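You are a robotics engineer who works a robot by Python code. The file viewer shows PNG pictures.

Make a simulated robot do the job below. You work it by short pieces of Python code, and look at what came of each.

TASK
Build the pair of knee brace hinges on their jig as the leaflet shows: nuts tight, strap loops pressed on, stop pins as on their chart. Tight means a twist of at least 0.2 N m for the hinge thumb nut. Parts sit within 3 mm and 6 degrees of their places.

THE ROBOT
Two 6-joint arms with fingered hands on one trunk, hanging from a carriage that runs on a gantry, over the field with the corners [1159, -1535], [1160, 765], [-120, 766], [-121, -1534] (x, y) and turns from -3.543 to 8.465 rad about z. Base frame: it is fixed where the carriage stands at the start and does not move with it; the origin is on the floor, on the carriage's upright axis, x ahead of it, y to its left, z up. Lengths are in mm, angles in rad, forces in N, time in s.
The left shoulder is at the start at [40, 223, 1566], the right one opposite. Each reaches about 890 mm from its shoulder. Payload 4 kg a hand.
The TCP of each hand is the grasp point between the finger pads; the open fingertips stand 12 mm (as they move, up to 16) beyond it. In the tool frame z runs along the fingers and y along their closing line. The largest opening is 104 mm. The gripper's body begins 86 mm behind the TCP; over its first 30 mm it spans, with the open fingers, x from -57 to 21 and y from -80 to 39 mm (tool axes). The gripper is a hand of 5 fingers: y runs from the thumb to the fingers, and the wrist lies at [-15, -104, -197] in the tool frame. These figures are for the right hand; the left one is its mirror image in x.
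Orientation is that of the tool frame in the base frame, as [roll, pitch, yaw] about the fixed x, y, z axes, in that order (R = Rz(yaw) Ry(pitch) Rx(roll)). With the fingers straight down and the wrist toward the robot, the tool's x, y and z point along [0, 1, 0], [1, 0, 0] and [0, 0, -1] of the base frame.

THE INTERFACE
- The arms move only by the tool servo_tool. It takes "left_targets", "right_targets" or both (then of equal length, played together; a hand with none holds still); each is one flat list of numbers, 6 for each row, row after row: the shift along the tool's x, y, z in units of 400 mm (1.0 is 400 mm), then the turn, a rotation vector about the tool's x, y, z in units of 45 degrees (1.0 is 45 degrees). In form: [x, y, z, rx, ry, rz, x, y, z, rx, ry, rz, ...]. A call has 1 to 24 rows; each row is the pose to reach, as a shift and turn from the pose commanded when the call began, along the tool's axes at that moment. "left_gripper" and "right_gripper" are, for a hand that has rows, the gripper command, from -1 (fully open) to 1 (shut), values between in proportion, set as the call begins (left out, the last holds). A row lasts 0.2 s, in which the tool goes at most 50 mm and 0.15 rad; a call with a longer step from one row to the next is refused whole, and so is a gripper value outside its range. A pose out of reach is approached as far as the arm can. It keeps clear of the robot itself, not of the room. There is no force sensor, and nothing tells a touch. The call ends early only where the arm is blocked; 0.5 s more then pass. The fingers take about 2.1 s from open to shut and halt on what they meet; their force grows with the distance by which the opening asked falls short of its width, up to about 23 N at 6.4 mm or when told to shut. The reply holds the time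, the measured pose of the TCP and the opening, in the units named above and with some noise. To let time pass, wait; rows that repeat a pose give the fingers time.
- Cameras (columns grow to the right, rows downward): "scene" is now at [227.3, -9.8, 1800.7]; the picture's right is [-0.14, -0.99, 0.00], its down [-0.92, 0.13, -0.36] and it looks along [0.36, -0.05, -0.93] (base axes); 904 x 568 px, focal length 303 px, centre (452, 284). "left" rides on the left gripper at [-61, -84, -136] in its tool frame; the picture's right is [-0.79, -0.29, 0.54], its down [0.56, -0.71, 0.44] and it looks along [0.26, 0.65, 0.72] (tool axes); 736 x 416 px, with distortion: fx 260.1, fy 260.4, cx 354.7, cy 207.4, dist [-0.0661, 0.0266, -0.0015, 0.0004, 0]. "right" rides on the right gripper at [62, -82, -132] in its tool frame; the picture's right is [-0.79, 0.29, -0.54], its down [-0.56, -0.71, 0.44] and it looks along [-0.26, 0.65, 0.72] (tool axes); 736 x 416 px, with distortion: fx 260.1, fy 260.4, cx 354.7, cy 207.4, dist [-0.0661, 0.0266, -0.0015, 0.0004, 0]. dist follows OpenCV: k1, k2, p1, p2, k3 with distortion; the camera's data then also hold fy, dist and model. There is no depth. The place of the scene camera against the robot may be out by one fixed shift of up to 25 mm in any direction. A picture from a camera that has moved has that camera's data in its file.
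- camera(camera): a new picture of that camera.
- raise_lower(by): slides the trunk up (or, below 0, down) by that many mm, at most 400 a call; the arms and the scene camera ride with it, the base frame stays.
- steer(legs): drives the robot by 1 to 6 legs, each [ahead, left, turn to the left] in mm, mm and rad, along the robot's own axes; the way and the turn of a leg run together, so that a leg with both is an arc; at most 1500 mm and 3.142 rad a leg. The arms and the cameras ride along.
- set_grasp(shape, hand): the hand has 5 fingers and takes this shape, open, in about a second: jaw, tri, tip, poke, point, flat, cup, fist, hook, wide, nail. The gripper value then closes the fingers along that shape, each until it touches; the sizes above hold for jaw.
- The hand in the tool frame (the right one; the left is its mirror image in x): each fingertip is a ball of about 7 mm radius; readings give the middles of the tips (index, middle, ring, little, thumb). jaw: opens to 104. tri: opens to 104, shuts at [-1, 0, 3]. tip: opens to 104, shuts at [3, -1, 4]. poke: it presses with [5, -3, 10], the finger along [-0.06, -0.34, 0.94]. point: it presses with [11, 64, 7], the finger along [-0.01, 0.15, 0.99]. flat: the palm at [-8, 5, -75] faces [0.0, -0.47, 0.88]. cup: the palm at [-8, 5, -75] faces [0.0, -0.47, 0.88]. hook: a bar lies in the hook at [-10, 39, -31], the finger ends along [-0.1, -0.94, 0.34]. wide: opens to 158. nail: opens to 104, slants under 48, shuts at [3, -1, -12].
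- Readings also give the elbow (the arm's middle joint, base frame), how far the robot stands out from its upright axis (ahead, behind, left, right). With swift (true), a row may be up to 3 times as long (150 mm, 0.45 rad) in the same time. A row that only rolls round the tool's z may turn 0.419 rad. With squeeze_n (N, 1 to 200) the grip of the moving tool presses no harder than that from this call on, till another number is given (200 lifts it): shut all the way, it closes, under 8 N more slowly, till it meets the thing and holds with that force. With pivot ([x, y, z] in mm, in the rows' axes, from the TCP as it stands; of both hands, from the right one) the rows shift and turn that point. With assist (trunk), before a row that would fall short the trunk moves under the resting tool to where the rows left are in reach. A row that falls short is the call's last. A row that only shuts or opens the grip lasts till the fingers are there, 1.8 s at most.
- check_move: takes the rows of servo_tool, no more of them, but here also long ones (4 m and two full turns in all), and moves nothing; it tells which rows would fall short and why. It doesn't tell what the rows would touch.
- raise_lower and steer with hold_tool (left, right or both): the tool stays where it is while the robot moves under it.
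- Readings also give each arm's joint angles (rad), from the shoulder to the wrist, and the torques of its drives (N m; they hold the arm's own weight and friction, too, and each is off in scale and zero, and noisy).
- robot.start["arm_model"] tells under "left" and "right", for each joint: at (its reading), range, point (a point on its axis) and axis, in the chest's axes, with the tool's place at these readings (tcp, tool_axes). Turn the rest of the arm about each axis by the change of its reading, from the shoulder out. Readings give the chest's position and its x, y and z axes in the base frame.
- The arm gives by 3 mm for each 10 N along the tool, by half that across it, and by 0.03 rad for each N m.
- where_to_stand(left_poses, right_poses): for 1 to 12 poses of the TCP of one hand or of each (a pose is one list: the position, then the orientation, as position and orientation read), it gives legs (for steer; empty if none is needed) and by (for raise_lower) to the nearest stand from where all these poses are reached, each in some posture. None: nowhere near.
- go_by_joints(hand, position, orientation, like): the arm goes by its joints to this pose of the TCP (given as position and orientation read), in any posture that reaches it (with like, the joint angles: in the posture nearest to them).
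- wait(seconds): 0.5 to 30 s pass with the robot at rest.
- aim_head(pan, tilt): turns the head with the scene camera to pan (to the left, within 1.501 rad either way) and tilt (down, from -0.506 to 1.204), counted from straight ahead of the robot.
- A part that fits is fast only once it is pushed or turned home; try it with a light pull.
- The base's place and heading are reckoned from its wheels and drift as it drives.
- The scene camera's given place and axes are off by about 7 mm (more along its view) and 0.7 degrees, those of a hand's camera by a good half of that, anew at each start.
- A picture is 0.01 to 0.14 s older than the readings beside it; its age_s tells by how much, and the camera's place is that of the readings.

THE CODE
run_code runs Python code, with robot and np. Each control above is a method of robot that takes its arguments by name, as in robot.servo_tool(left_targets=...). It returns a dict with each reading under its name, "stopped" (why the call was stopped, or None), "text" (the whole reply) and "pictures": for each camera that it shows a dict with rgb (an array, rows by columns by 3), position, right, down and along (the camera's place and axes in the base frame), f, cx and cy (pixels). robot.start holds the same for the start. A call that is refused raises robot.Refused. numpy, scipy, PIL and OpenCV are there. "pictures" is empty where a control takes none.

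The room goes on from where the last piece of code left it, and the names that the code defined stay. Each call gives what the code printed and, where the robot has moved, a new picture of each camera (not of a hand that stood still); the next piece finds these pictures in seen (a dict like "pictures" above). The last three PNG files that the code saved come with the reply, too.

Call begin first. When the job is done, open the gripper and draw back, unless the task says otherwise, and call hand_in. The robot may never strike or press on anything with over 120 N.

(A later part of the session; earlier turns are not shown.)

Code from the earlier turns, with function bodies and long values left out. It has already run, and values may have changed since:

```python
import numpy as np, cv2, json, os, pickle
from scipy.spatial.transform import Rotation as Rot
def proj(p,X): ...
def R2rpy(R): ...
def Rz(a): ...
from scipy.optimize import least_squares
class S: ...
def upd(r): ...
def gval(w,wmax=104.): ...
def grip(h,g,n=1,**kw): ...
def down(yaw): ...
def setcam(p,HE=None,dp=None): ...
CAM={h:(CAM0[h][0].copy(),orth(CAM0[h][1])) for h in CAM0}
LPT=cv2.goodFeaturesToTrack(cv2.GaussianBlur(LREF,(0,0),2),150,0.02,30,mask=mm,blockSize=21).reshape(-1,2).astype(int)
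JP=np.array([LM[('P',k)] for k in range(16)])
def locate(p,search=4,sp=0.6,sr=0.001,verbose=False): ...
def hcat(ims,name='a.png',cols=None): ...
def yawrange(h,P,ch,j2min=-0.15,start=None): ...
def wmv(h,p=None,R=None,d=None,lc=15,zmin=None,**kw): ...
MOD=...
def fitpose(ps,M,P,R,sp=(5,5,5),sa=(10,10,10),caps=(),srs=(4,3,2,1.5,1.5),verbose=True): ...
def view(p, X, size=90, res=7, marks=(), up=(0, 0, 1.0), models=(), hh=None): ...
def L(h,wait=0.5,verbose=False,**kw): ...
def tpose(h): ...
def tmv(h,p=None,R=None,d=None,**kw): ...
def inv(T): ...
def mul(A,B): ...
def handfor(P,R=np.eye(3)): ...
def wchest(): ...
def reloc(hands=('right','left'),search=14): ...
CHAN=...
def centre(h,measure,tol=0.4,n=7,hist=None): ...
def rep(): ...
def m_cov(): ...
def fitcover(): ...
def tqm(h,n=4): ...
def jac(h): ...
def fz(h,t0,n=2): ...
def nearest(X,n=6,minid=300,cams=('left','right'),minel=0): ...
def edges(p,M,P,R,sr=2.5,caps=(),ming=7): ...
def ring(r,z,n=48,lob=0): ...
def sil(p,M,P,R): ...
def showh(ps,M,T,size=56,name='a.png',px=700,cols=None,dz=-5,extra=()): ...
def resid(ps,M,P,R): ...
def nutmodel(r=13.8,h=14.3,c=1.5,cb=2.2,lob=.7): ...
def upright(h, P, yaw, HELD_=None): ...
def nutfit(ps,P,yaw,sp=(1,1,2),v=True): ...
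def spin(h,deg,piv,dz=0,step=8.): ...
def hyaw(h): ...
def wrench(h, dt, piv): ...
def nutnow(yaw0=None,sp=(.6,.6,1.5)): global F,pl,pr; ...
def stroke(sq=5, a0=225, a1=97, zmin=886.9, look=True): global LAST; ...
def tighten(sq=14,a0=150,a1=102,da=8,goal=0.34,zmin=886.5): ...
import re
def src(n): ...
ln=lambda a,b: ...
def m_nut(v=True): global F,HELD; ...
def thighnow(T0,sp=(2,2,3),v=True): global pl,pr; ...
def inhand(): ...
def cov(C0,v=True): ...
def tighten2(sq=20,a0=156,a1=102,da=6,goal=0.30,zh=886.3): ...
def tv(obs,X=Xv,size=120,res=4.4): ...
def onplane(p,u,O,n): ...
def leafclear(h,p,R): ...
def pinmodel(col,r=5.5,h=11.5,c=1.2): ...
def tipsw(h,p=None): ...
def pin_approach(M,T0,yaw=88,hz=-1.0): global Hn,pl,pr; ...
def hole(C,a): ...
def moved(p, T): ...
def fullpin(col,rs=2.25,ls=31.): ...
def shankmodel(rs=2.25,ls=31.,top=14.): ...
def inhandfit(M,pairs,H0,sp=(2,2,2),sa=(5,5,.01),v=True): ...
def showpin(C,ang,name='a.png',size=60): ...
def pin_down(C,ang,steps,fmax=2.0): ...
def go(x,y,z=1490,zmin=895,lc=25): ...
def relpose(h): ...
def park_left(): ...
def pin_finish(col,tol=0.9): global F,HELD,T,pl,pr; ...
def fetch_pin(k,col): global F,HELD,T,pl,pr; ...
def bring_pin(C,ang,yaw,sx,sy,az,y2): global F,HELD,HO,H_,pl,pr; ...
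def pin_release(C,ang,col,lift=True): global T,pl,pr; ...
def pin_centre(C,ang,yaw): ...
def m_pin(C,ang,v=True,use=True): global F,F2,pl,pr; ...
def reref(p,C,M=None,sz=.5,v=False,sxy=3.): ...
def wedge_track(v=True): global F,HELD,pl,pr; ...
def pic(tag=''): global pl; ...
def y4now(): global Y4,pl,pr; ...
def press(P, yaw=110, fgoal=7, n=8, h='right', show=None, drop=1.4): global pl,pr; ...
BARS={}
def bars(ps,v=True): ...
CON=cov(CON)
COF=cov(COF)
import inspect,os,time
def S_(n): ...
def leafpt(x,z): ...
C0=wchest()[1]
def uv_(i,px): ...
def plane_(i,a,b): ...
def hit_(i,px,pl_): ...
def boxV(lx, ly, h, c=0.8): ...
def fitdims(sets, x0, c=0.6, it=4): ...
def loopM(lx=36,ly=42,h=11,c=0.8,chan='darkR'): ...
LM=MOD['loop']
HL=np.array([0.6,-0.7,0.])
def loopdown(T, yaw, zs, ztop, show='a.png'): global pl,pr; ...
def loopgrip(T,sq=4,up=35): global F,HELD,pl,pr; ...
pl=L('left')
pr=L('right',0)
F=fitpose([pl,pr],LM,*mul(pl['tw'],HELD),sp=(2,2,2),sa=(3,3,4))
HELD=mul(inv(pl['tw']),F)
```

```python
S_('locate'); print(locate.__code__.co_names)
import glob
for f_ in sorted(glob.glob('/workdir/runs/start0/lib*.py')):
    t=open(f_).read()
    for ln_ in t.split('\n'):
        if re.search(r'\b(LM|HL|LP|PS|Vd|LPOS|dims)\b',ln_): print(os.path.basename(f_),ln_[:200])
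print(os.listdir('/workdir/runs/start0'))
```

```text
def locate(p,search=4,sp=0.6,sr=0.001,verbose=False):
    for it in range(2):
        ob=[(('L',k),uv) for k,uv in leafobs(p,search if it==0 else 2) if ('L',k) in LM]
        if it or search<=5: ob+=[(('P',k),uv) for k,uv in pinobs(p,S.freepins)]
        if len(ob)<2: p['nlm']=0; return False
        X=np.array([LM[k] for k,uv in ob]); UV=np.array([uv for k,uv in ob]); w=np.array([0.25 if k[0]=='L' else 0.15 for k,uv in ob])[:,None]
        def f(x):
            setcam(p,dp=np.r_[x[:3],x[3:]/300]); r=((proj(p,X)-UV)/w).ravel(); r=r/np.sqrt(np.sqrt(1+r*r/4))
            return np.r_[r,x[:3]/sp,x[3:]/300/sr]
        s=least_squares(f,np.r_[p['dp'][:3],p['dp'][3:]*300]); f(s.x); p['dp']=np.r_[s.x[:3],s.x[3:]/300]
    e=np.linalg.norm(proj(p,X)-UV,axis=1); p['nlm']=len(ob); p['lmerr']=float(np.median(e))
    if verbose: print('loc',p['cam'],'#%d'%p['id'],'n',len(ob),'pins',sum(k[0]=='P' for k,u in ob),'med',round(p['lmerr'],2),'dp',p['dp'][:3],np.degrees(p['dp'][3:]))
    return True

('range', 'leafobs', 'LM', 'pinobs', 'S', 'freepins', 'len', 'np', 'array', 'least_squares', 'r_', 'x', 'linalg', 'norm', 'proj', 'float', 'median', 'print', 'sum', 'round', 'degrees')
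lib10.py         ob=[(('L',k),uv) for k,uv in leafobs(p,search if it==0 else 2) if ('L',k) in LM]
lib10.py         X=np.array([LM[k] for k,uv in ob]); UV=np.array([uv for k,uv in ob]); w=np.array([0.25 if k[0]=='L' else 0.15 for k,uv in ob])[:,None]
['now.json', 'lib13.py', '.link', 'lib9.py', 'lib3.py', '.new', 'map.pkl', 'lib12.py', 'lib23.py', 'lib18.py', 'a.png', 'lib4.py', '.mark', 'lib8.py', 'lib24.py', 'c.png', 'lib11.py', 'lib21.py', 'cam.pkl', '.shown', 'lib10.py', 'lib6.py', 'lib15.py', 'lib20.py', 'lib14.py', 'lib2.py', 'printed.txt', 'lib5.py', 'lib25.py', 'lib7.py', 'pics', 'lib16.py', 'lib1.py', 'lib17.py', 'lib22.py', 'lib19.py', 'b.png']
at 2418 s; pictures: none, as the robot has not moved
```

```python
import pickle
LOOP=MOD['loop']
m_=pickle.load(open('/workdir/runs/start0/map.pkl','rb')); print(type(m_), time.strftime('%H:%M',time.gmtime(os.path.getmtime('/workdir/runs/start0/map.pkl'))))
print([type(x) for x in m_] if isinstance(m_,(tuple,list)) else list(m_.keys())[:10])
for f_ in sorted(glob.glob('/workdir/runs/start0/lib*.py'),key=os.path.getmtime): print(os.path.basename(f_),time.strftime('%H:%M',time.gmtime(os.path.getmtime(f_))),end='; ')
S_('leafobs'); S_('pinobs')
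```

```text
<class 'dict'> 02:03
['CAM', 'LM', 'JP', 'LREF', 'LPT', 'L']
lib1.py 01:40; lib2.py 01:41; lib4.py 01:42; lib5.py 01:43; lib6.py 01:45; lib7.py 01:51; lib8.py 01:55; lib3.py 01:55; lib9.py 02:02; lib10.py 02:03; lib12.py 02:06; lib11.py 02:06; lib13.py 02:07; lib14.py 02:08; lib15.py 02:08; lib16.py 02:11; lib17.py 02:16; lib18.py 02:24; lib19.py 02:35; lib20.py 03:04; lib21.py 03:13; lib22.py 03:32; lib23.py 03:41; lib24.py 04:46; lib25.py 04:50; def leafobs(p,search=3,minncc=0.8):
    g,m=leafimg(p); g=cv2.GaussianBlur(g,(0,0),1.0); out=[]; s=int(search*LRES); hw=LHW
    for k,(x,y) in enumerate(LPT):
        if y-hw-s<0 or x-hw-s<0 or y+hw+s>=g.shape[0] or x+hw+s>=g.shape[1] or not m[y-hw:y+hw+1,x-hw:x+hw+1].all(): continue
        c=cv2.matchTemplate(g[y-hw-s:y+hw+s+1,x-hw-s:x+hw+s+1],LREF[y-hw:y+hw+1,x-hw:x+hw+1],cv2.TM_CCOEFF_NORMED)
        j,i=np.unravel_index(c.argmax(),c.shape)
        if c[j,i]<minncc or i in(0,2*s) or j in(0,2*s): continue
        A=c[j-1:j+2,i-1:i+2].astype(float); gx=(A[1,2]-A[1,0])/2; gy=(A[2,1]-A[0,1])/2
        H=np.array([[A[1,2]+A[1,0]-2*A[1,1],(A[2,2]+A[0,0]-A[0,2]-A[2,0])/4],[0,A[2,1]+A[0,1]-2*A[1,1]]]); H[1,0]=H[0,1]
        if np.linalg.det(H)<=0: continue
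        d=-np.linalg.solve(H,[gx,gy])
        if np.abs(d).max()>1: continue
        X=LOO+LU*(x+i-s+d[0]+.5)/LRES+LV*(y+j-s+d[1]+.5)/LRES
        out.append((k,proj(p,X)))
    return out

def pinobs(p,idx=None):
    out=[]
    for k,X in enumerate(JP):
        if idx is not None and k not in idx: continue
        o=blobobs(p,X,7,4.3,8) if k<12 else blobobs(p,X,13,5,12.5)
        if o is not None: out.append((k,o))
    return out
at 2418 s; pictures: none, as the robot has not moved
```

```python
LM=m_['LM']; print(len(LM), np.abs(np.array(m_['JP'])-np.array(JP)).max(), len(m_['LPT']),len(LPT), [np.abs(m_['CAM'][h][0]-CAM[h][0]).max() for h in ('left','right')])
import copy
for i in (1259,1260,1250,1240,1200,1100):
    p=S.pics[i]
    if p['cam']=='scene' or not p.get('nlm'): continue
    c=dict(p); old=p['dp'].copy(); c['dp']=np.zeros(6); setcam(c); locate(c)
    print(i,p['cam'],p['nlm'],c['nlm'],old[:3],c['dp'][:3],round(p['lmerr'],3),round(c['lmerr'],3))
def loopdown(T,yaw,zs,ztop,show='a.png'):
    global pl,pr
    t0=None
    for k,z in enumerate(zs):
        Rh=down(yaw); P=T[0]-Rh@HL; P[2]=z
        wmv('left',P,Rh,step=12 if k==0 else 4); pl=L('left'); 
        T=fitpose([pl],LOOP,np.r_[T[0][:2],ztop],T[1],sp=(3,3,.2),sa=(.2,.2,3),verbose=False); rel=mul(inv(pl['tw']),T)
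        if t0 is None: t0=tqm('left',2); f=np.zeros(3)
        else: f=fz('left',t0,2)[0]
        print(' z',z,'loop',T[0],'yaw %.1f'%np.degrees(R2rpy(T[1]))[2],'in hand',rel[0],'lm',pl['nlm'],'f',f)
        if f[2]>2.5: break
    pr=L('right',0); showh([pl,pr],LOOP,T,size=100,name=show); return T
reloc()
```

```text
166 0.0 150 150 [np.float64(0.0), np.float64(0.0)]
1259 right 38 38 [-0.01 -2.03  0.8 ] [-0.01 -2.03  0.8 ] 0.053 0.053
1260 right 39 39 [ 1.73 -2.09  0.37] [ 1.73 -2.09  0.37] 0.055 0.055
1250 right 44 44 [-0.86  0.01 -0.42] [-0.86  0.01 -0.42] 0.058 0.058
1240 right 50 50 [-0.02 -0.55  0.89] [-0.02 -0.55  0.89] 0.058 0.058
1200 right 66 66 [ 0.07 -0.27 -0.26] [ 0.07 -0.27 -0.26] 0.043 0.043
  reloc left n 37 med 0.06 dp [ 0.74 -0.33  0.65] [-0.02  0.06  0.09]
  WB yaw 0.05 shift at the jig [-0.02  1.59  0.08] chest [ 330.55 -501.31 1492.08]
at 2419 s; pictures: scene
```

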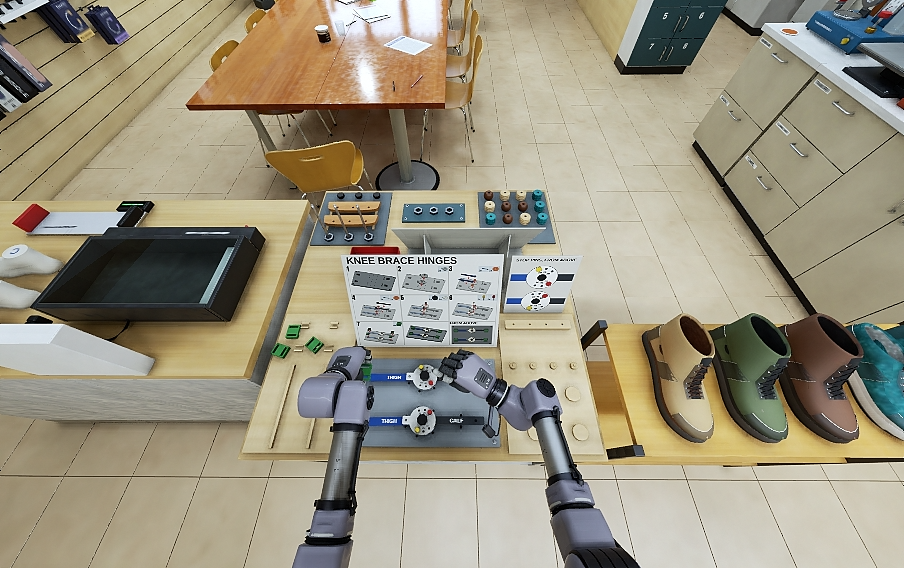

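```python
code='''
def barfit(ps,nm,kind,v=True):
    C=COF if nm=='far' else CON; z_,hx=(863.,-158.) if kind=='thigh' else (868.4,137.7)
    M=dict(MOD[kind]); E=M['E']; M['E']=E[np.abs(E[:,0])>50]
    T0=BARS.get((nm,kind)); yaw=np.degrees(R2rpy(T0[1]))[2]
    T=fitpose(ps,M,np.r_[C[0][:2],z_],Rz(yaw),sp=(1,.4,.2),sa=(.3,.1,2),verbose=False); BARS[(nm,kind)]=T; H=T[0]+T[1]@[hx,0,0]
    if v: print(' bar',nm,kind,'hole',H,'rpy',np.degrees(R2rpy(T[1])),'n',[len(edges(p,M,*T,1.)[0]) for p in ps])
    return H,T,M
def aimcam(p,sets,srs=(5,3,2,1.5),v=True):
    # turn the picture's camera a little so that things of known pose match
    d0=p['dp'].copy(); x=np.zeros(3)
    for sr in srs:
        ob=[(T,edges(p,M,*T,sr)) for M,T in sets]
        def f(x):
            setcam(p,dp=d0+np.r_[0,0,0,x/300]); r=np.concatenate([((proj(p,T[0]+Xl@T[1].T)-u)*nn).sum(1)*w for T,(Xl,nn,u,w) in ob if len(Xl)])/.35
            return np.r_[np.sign(r)*np.sqrt(np.log1p(r*r)),x/1.5]
        x=least_squares(f,x).x; f(x)
    p['dp']=d0+np.r_[0,0,0,x/300]
    if v: print(' aimcam',p['cam'],np.degrees(x/300),'n',[len(o[1][0]) for o in ob])
    return p
'''
open('/workdir/runs/start0/lib26.py','w').write(code); exec(code)
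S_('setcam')
wmv('left',[35,5,905],down(90)); pl=L('left'); pr=L('right',0); print(pl['nlm'],pr['nlm'],pr['dp'])
BARS[('far','thigh')]=(BARS[('far','thigh')][0],Rz(-0.6))
pl['caps']=pl['caps']+[(pl['tw'][0]+[0,-8,-4],pl['tw'][0]+[0,8,-4],24)]
HB,TB,MB=barfit([pl],'far','thigh')
hcat([view(p,[62,-12,870],110,7,models=[(MB,*TB)]) for p in (pl,pr)],'a.png')
```

```text
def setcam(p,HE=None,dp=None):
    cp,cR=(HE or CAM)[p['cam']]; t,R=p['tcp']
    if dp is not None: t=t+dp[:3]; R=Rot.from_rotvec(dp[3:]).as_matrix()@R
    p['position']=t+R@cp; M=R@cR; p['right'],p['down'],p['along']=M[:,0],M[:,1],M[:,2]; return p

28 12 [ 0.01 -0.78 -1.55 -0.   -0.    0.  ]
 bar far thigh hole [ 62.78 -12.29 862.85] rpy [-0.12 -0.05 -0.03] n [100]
at 2420 s; pictures: scene, left, a.png
```

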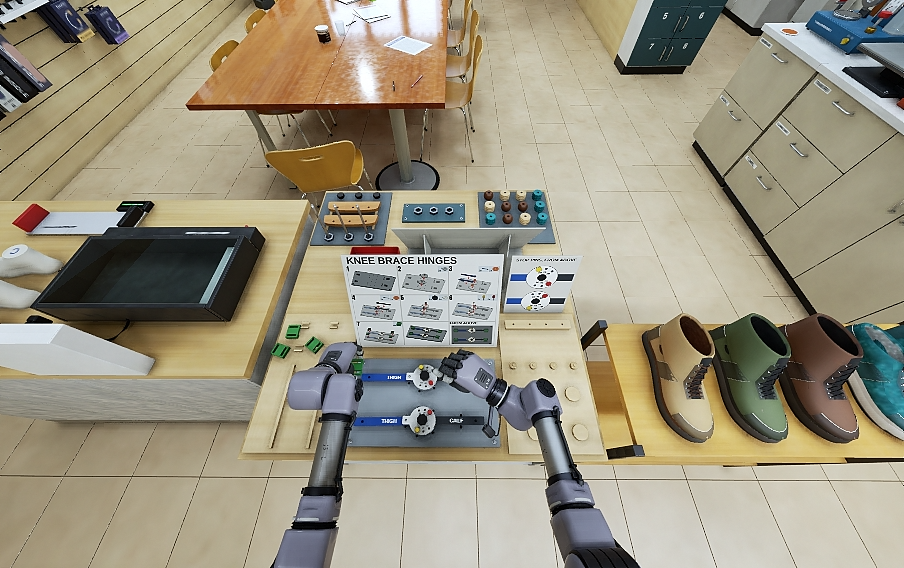

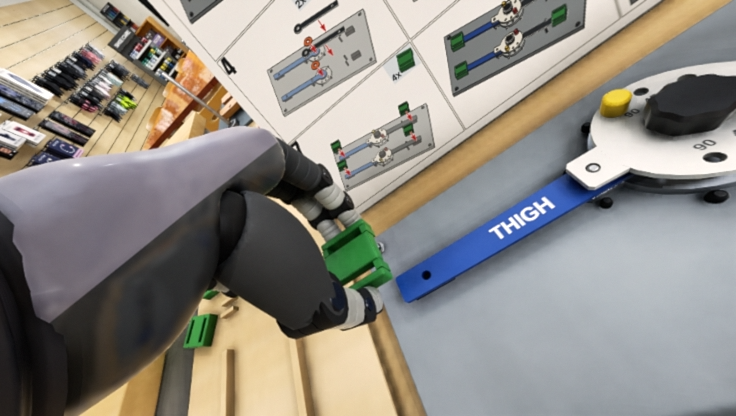

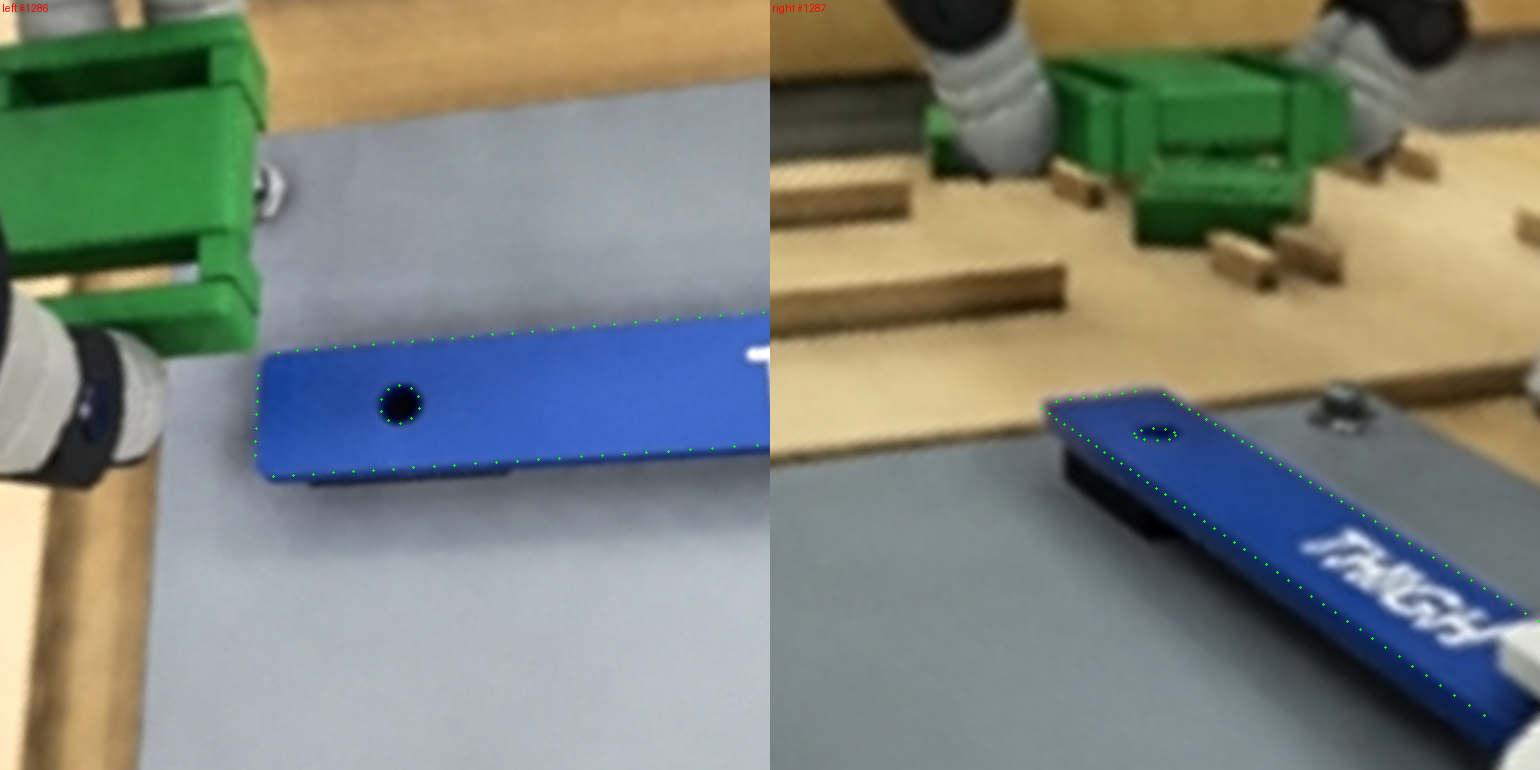

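```python
code='''
CHAN['darkG']=lambda a:-a[...,1]
def slotV(s): return np.array([[x,s*y,-0.4] for x in(-13.7,13.7) for y in(10.4,17.0)])
LOOP=dict(V=[slotV(1),slotV(-1),boxV(36,42.7,12,0.8)],chan=['darkG','darkG','darkR'],ming=12,gfull=35)
if 'edges_h' not in globals(): edges_h=edges
def edges(p,M,P,R,sr=2.5,caps=(),ming=7):
    o=edges_h(p,M,P,R,sr,caps,ming)
    if M is LOOP and len(o[0]):
        X=o[0]; v=p['position']-P; el=np.degrees(np.arcsin(v[2]/np.linalg.norm(v)))
        k=~((X[:,2]<-10.5)&(np.abs(X[:,1])<12))
        if el<22: k&=~((np.abs(X[:,0])<14)&(np.abs(X[:,1])<17.2))
        o=tuple(a[k] for a in o)
    return o
def looptrack(show=None,size=80,v=True,sp=(1.5,1.5,1.5),sa=(2,2,2),marks=()):
    global HELD,F,pl,pr
    pl=L('left'); pr=L('right',0)
    F=fitpose([pl,pr],LOOP,*mul(pl['tw'],HELD),sp=sp,sa=sa,srs=(3,2,1.5,1.5),verbose=False); HELD=mul(inv(pl['tw']),F)
    if v: print('  loop',F[0],np.degrees(R2rpy(F[1])),'held',HELD[0],'lm',pl['nlm'],pr['nlm'],'n',[len(edges(p,LOOP,*F,1.)[0]) for p in(pl,pr)],'w',S.r['left_width'])
    if show: showh([pl,pr],LOOP,F,size=size,name=show,extra=marks)
    return F
'''
open('/workdir/runs/start0/lib26.py','a').write(code); exec(code); MOD['loop']=LOOP
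HELD=(np.array([1.1,-0.5,-1.7]),down(90).T@Rz(-1))
SEAT=HB+[0,0,8]; YB=np.degrees(R2rpy(TB[1]))[2]
tmv('left',*handfor(SEAT+[0,0,16],Rz(YB)),step=12)
looptrack('a.png',sp=(2,2,2),sa=(4,4,4))
```

```text
loop [ 63.6  -11.93 886.81] [-1.86  0.01  1.29] held [ 0.46 -0.86 -2.7 ] lm 24 12 n [168, 41] w 38.9
at 2422 s; pictures: scene, left, a.png
```

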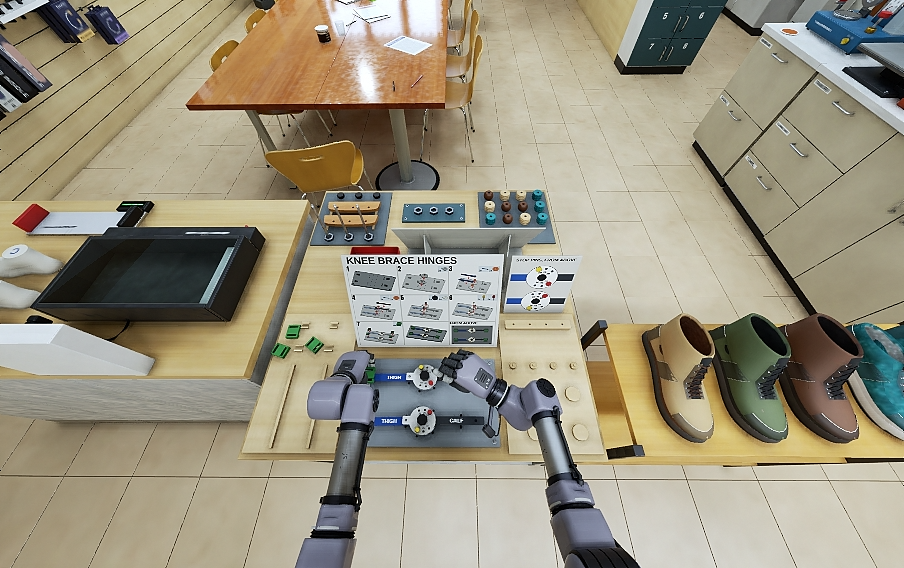

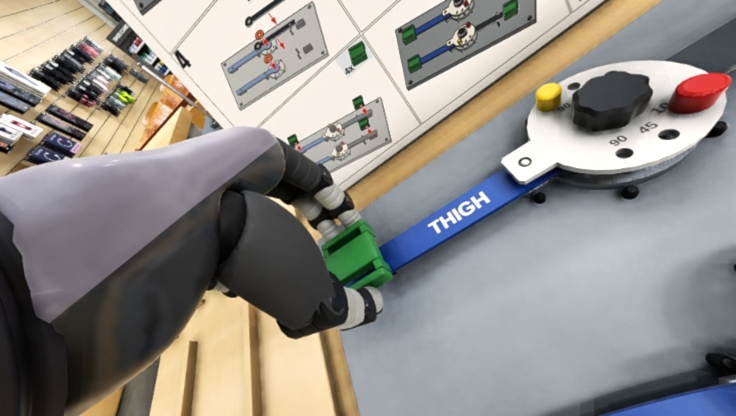

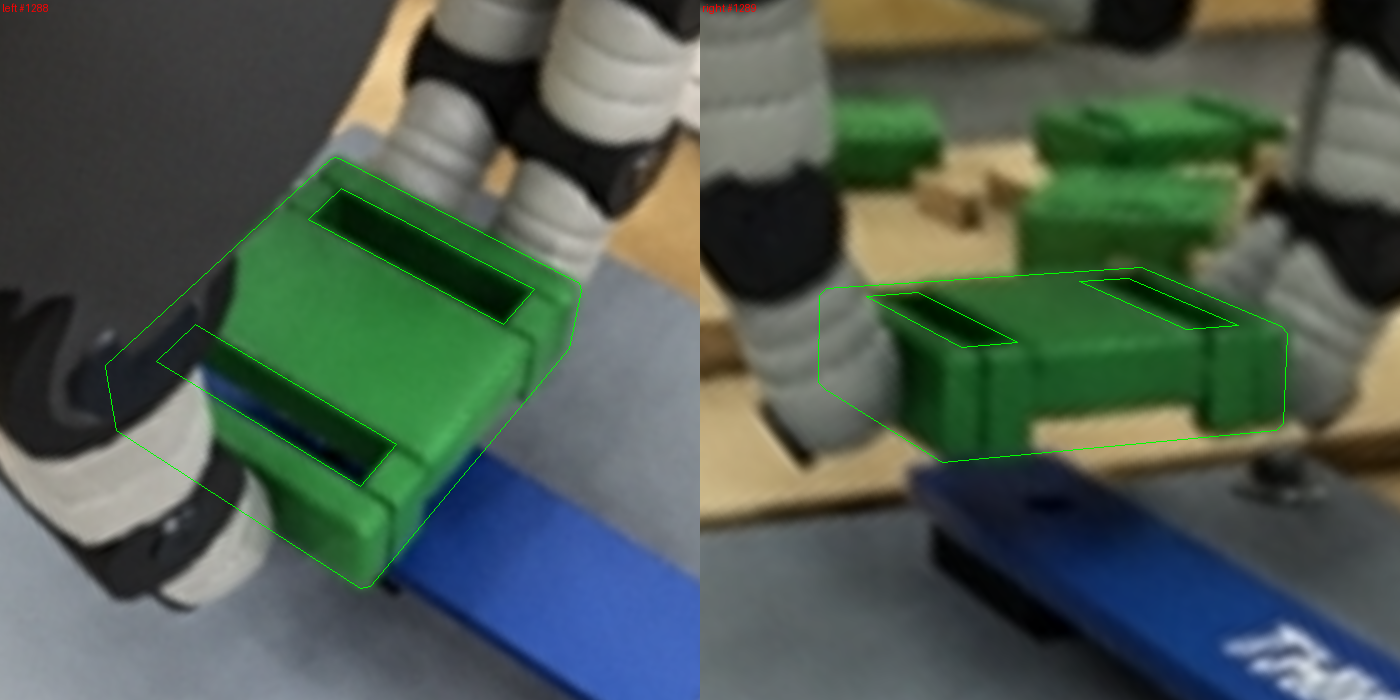

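```python
code='''
def looperr():
    looptrack(v=False); e=F[0]+F[1]@[0,0,-10]-(SEAT+[0,0,-10]); return e[:2]
def loopcentre(z=6.5,tol=0.4):
    tmv('left',*handfor(SEAT+[0,0,z],Rz(YB)),step=4); looptrack()
    ok=centre('left',looperr,tol); print('  centred',ok,F[0]-SEAT,np.degrees(R2rpy(F[1]))-[0,0,YB]); return ok
def looplower(n=5,fmax=3,dz=1.6,show='a.png'):
    t0=tqm('left',2)
    for k in range(n):
        wmv('left',d=[0,0,-dz],step=dz); f,_=fz('left',t0,2); looptrack(v=False); e=F[0]-SEAT
        print('   ',k,'loop-seat',e,np.degrees(R2rpy(F[1]))-[0,0,YB],'held z %.1f'%HELD[0][2],'f',f)
        if f[2]>fmax or e[2]<0.4 or np.hypot(f[0],f[1])>2.5: break
        if e[2]>4.2 and np.abs(e[:2]).max()>0.7: centre('left',looperr,0.45); t0=tqm('left',2)
    showh([pl,pr],LOOP,F,size=80,name=show); return t0
'''
open('/workdir/runs/start0/lib26.py','a').write(code); exec(code)
if loopcentre(): t0=looplower()
```

```text
loop [ 62.76 -11.8  877.76] [-0.25  0.19  0.47] held [ 0.28 -1.1  -3.11] lm 21 12 n [160, 47] w 38.9
   centre 0 err [0.03 0.48]
   centre 1 err [-0.03  0.59]
   centre 2 err [ 1.07 -0.33]
   centre 3 err [ 0.74 -0.4 ]
   centre 4 err [ 0.45 -0.43]
   centre 5 err [ 0.54 -0.51]
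   centre 6 err [ 0.84 -0.78]
  centred False [ 0.88 -0.75  6.19] [-0.21  0.2   0.54]
at 2433 s; pictures: scene, left
```

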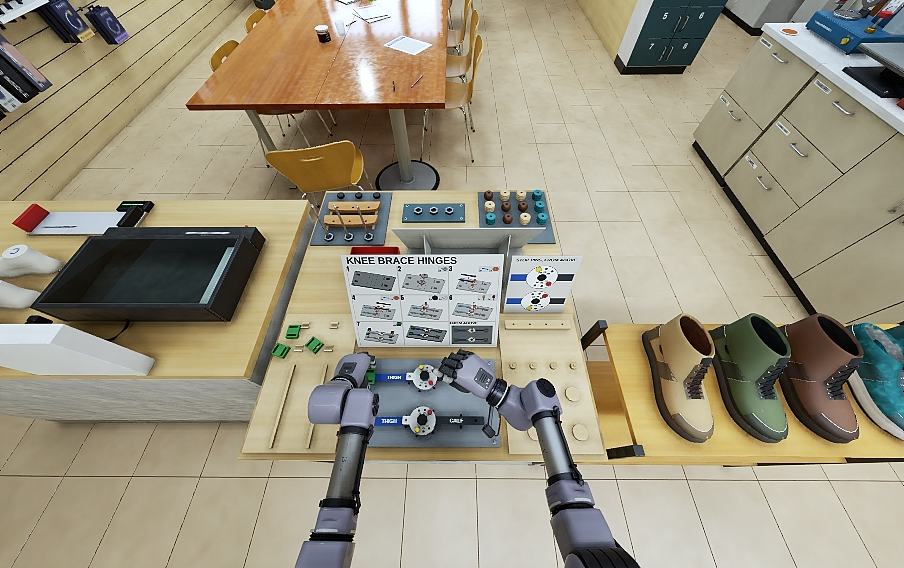

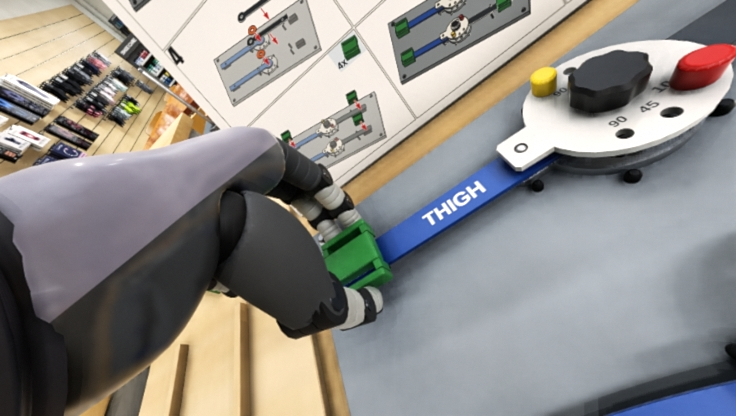

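```python
print(S.jog)
ok=centre('left',looperr,0.5,n=6); print(ok,F[0]-SEAT,HELD[0])
if ok: t0=looplower()
```

```text
1.3
   centre 0 err [ 0.84 -0.77]
   centre 1 err [-0.41  0.53]
   centre 2 err [-0.53  0.4 ]
   centre 3 err [-0.52  0.41]
   centre 4 err [-0.35  0.35]
True [-0.3   0.38  6.29] [ 0.25 -1.14 -3.14]
    0 loop-seat [-0.51  0.4   4.36] [-0.61 -0.8   0.89] held z -3.3 f [ 0.32 -0.79  1.28]
    1 loop-seat [-1.    0.24  3.63] [ 0.13 -3.34  0.96] held z -3.4 f [ 0.29 -0.81  2.17]
    2 loop-seat [-0.92  0.32  3.26] [ 0.32 -5.3   0.68] held z -4.0 f [-0.14 -1.67  4.18]
at 2447 s; pictures: scene, left, a.png
```

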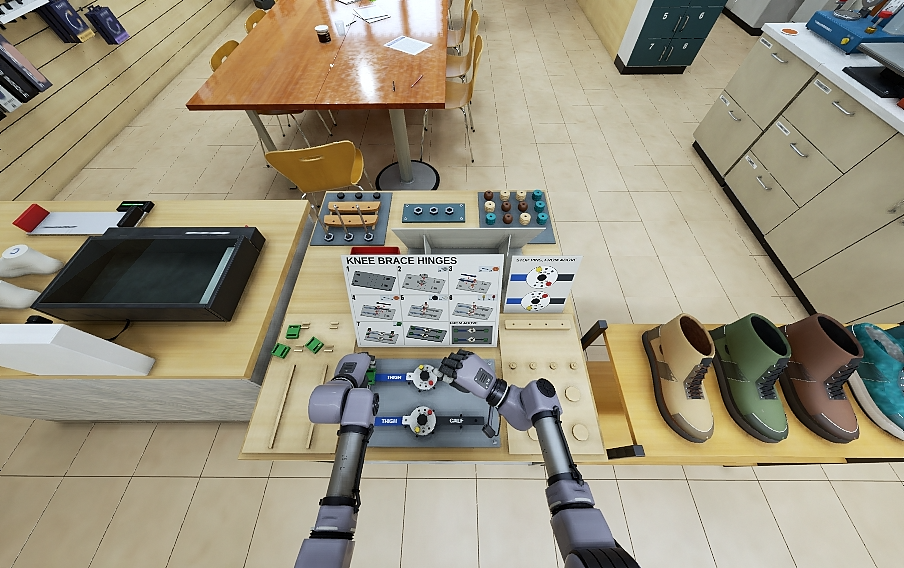

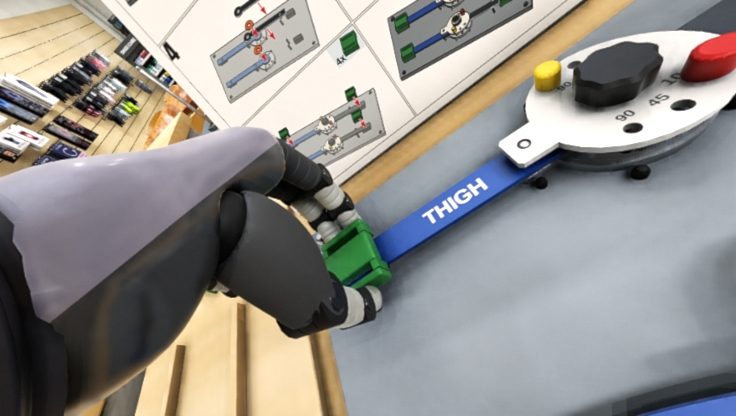

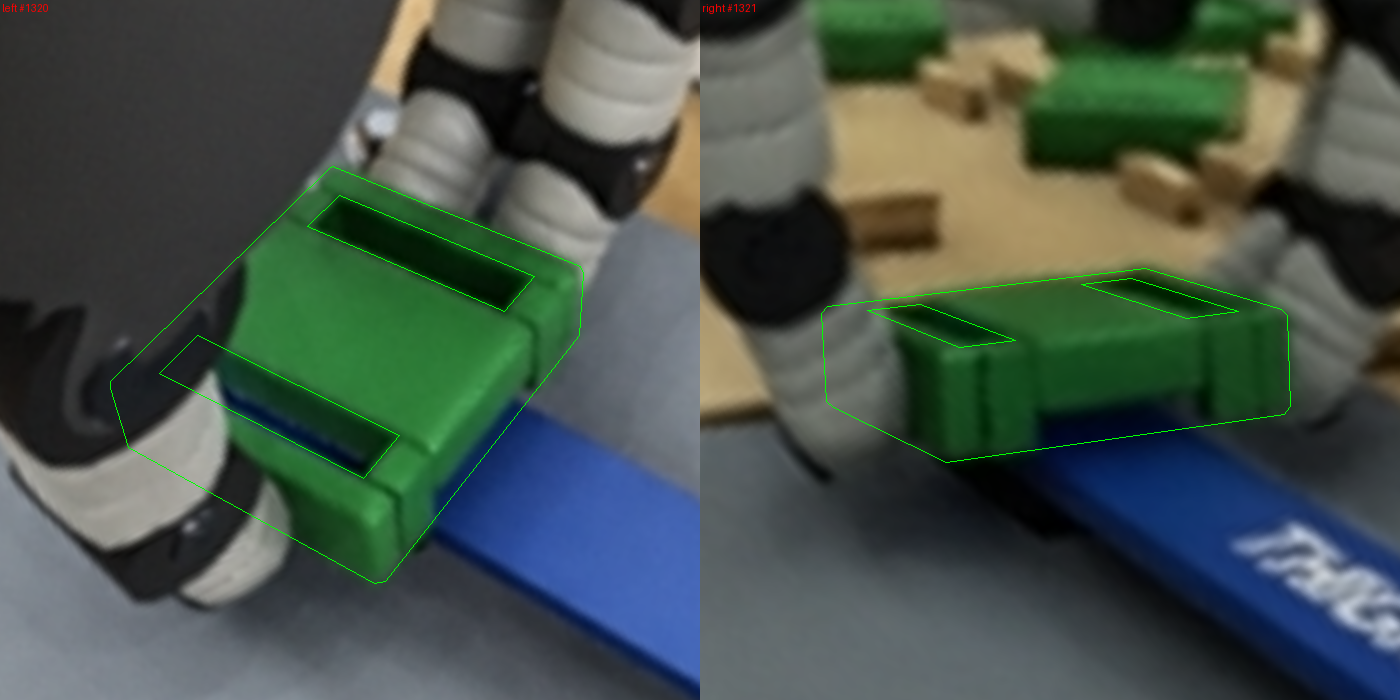

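```python
wmv('left',d=[0,0,1.6],step=2); looptrack(); print(fz('left',t0,2)[0])
Pn,Rn=handfor(SEAT+[0,-0.3,4.6],Rz(YB-0.3)); print(Pn-tpose('left')[0], np.degrees(Rot.from_matrix(Rn@tpose('left')[1].T).as_rotvec()))
tmv('left',Pn,Rn,step=3); looptrack('a.png'); print(F[0]-SEAT,fz('left',t0,2)[0])
```

```text
loop [ 62.47 -11.96 874.38] [ 0.3  -4.5   0.56] held [ 1.01 -1.59 -3.7 ] lm 20 12 n [153, 42] w 38.8
[-0.43 -0.26  0.73]
[ 0.05 -0.66  0.99] [-0.31  4.5  -0.9 ]
  loop [ 63.25 -12.43 874.95] [0.23 1.57 0.62] held [ 0.72 -1.38 -3.06] lm 18 12 n [145, 41] w 35.3
[ 0.47 -0.14  4.11] [ 0.09 -0.01 -0.05]
at 2451 s; pictures: scene, right, left, a.png
```

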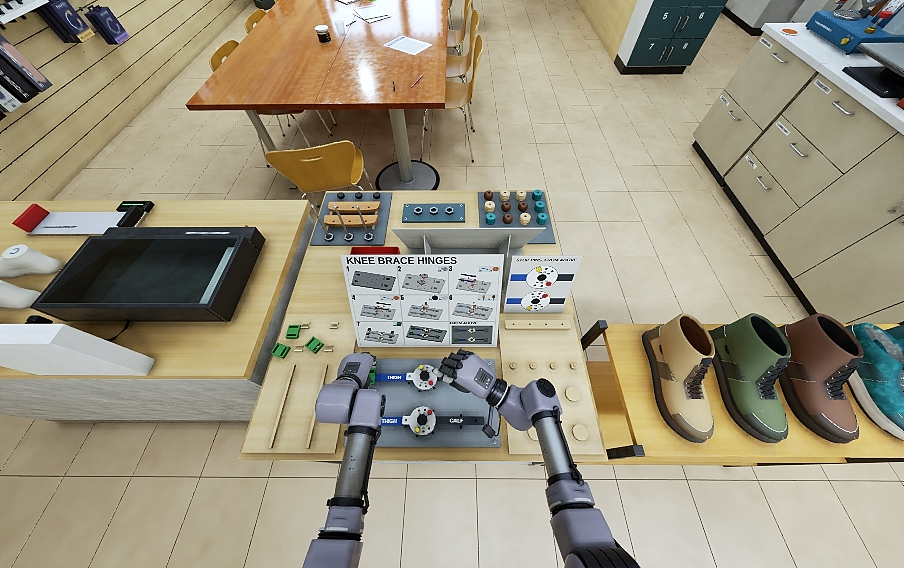

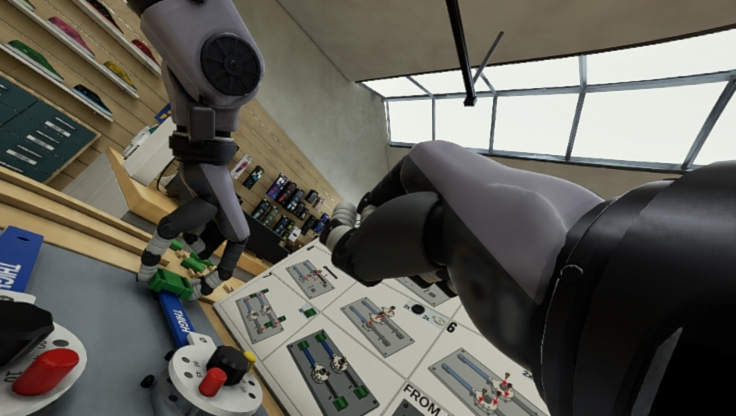

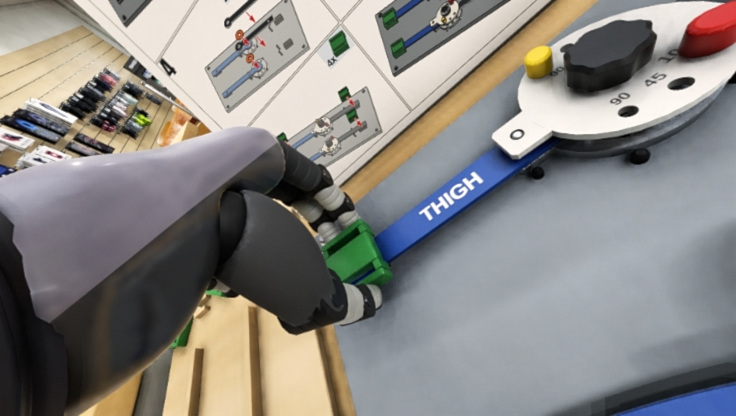

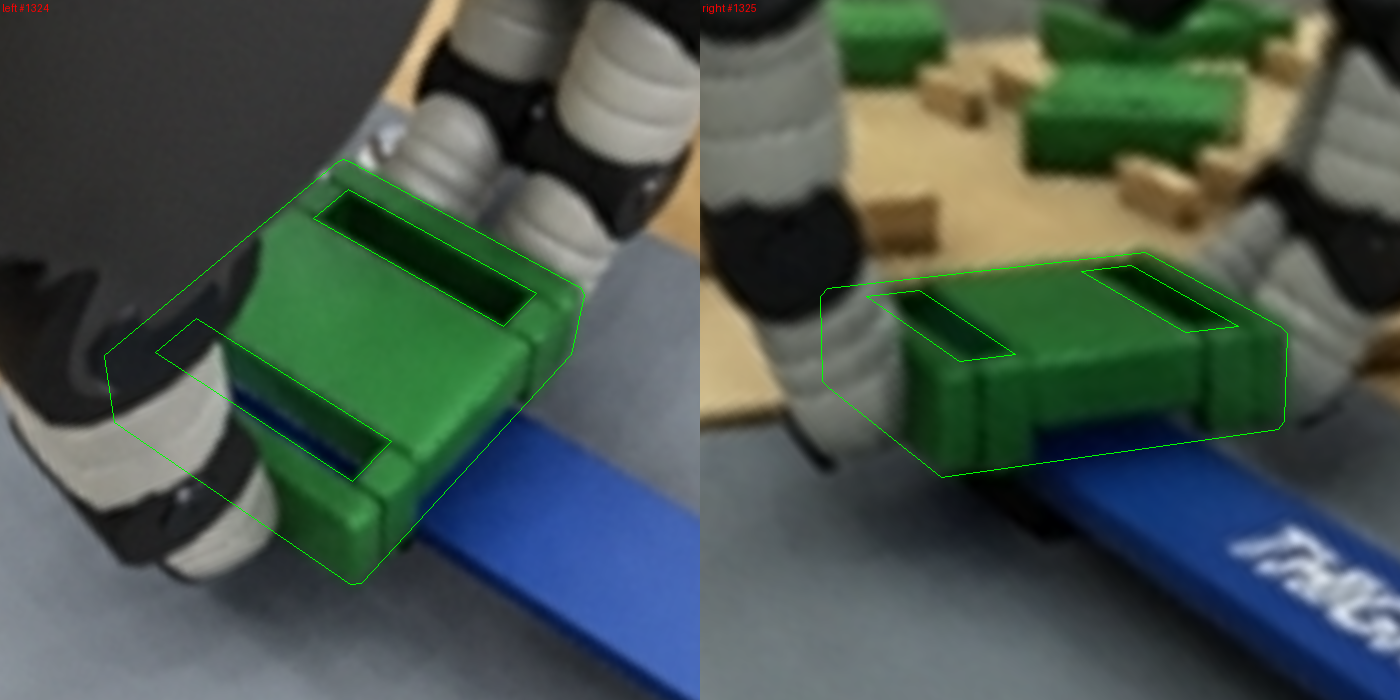

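```python
t0=looplower(n=4,fmax=3.5,dz=1.5); print(S.r['left_width'])
```

```text
0 loop-seat [0.04 0.54 2.43] [-0.39  1.44  0.49] held z -2.9 f [ 0.37 -0.47  0.84]
    1 loop-seat [-0.12  0.48  0.99] [-0.38  0.74  0.28] held z -2.8 f [ 0.13 -0.16  0.48]
    2 loop-seat [-0.19  0.4   0.87] [-0.68 -0.16  0.36] held z -2.9 f [ 0.4  -1.08  3.11]
    3 loop-seat [-0.19  0.53  0.56] [-0.46  0.59  0.59] held z -4.2 f [ 0.7  -1.74  4.99]
34.8
at 2460 s; pictures: scene, left, a.png
```

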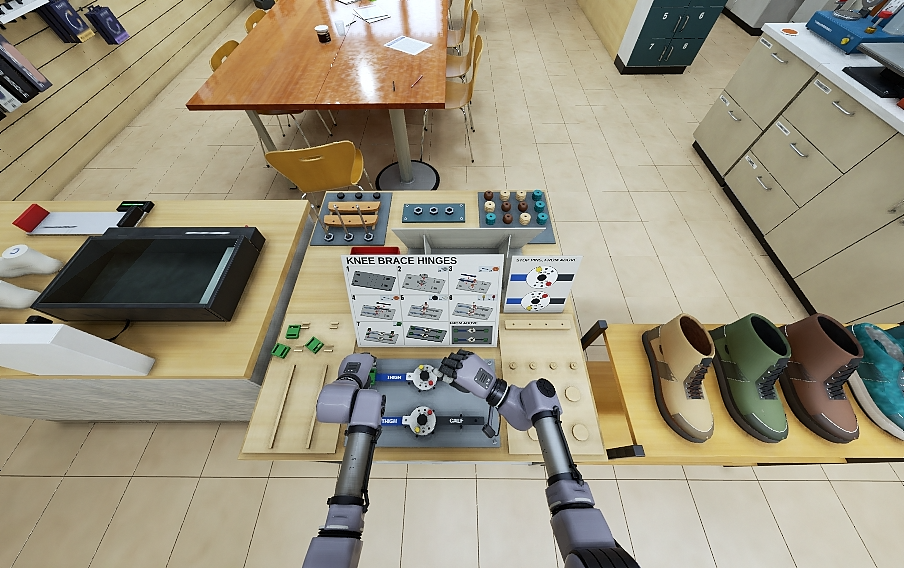

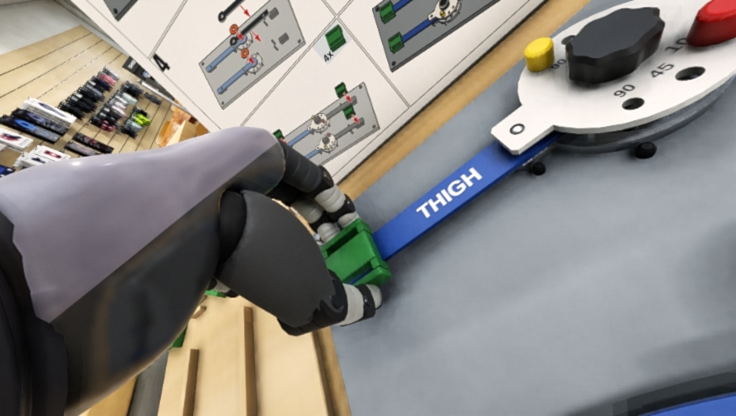

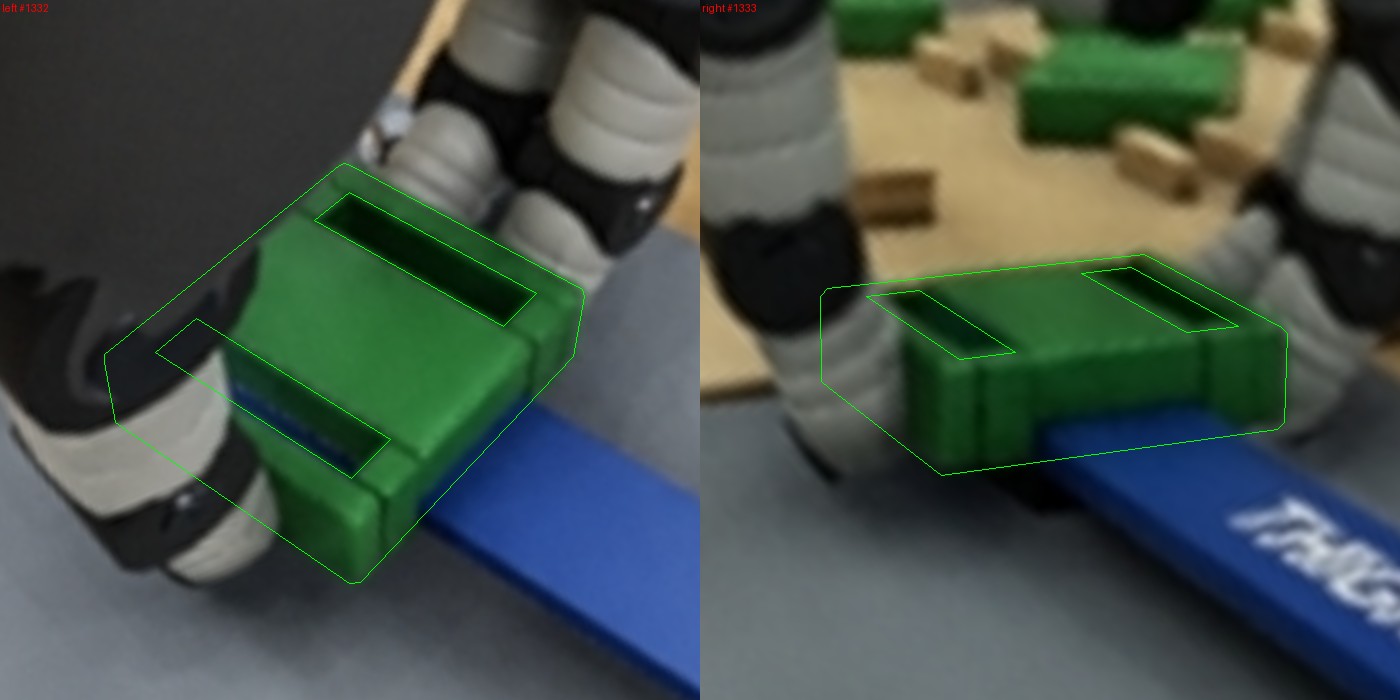

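```python
code='''
def loopfix(T,show=None,v=True,sp=(1.5,1.5,1.5)):
    global pl,pr
    pl=L('left'); pr=L('right',0); T=fitpose([pl,pr],LOOP,*T,sp=sp,sa=(2,2,2),srs=(3,2,1.5,1.5),verbose=False)
    if v: print('  loop-seat',T[0]-SEAT,np.degrees(R2rpy(T[1])),'lm',pl['nlm'],pr['nlm'],'n',[len(edges(p,LOOP,*T,1.)[0]) for p in(pl,pr)])
    if show: showh([pl,pr],LOOP,T,size=80,name=show)
    return T
def looprelease(unload=1.8):
    if unload: wmv('left',d=[0,0,unload],step=2)
    grip('left',gval(60),n=1); upd(robot.wait(seconds=0.6)); print('  open',S.r['left_width'])
    wmv('left',d=[0,0,24],step=6); return loopfix(F,'a.png')
'''
open('/workdir/runs/start0/lib26.py','a').write(code); exec(code)
TL=looprelease()
```

```text
open 58.9
  loop-seat [0.05 0.17 0.79] [-0.37 -0.09  0.31] lm 26 12 n [240, 67]
at 2465 s; pictures: scene, left, a.png
```

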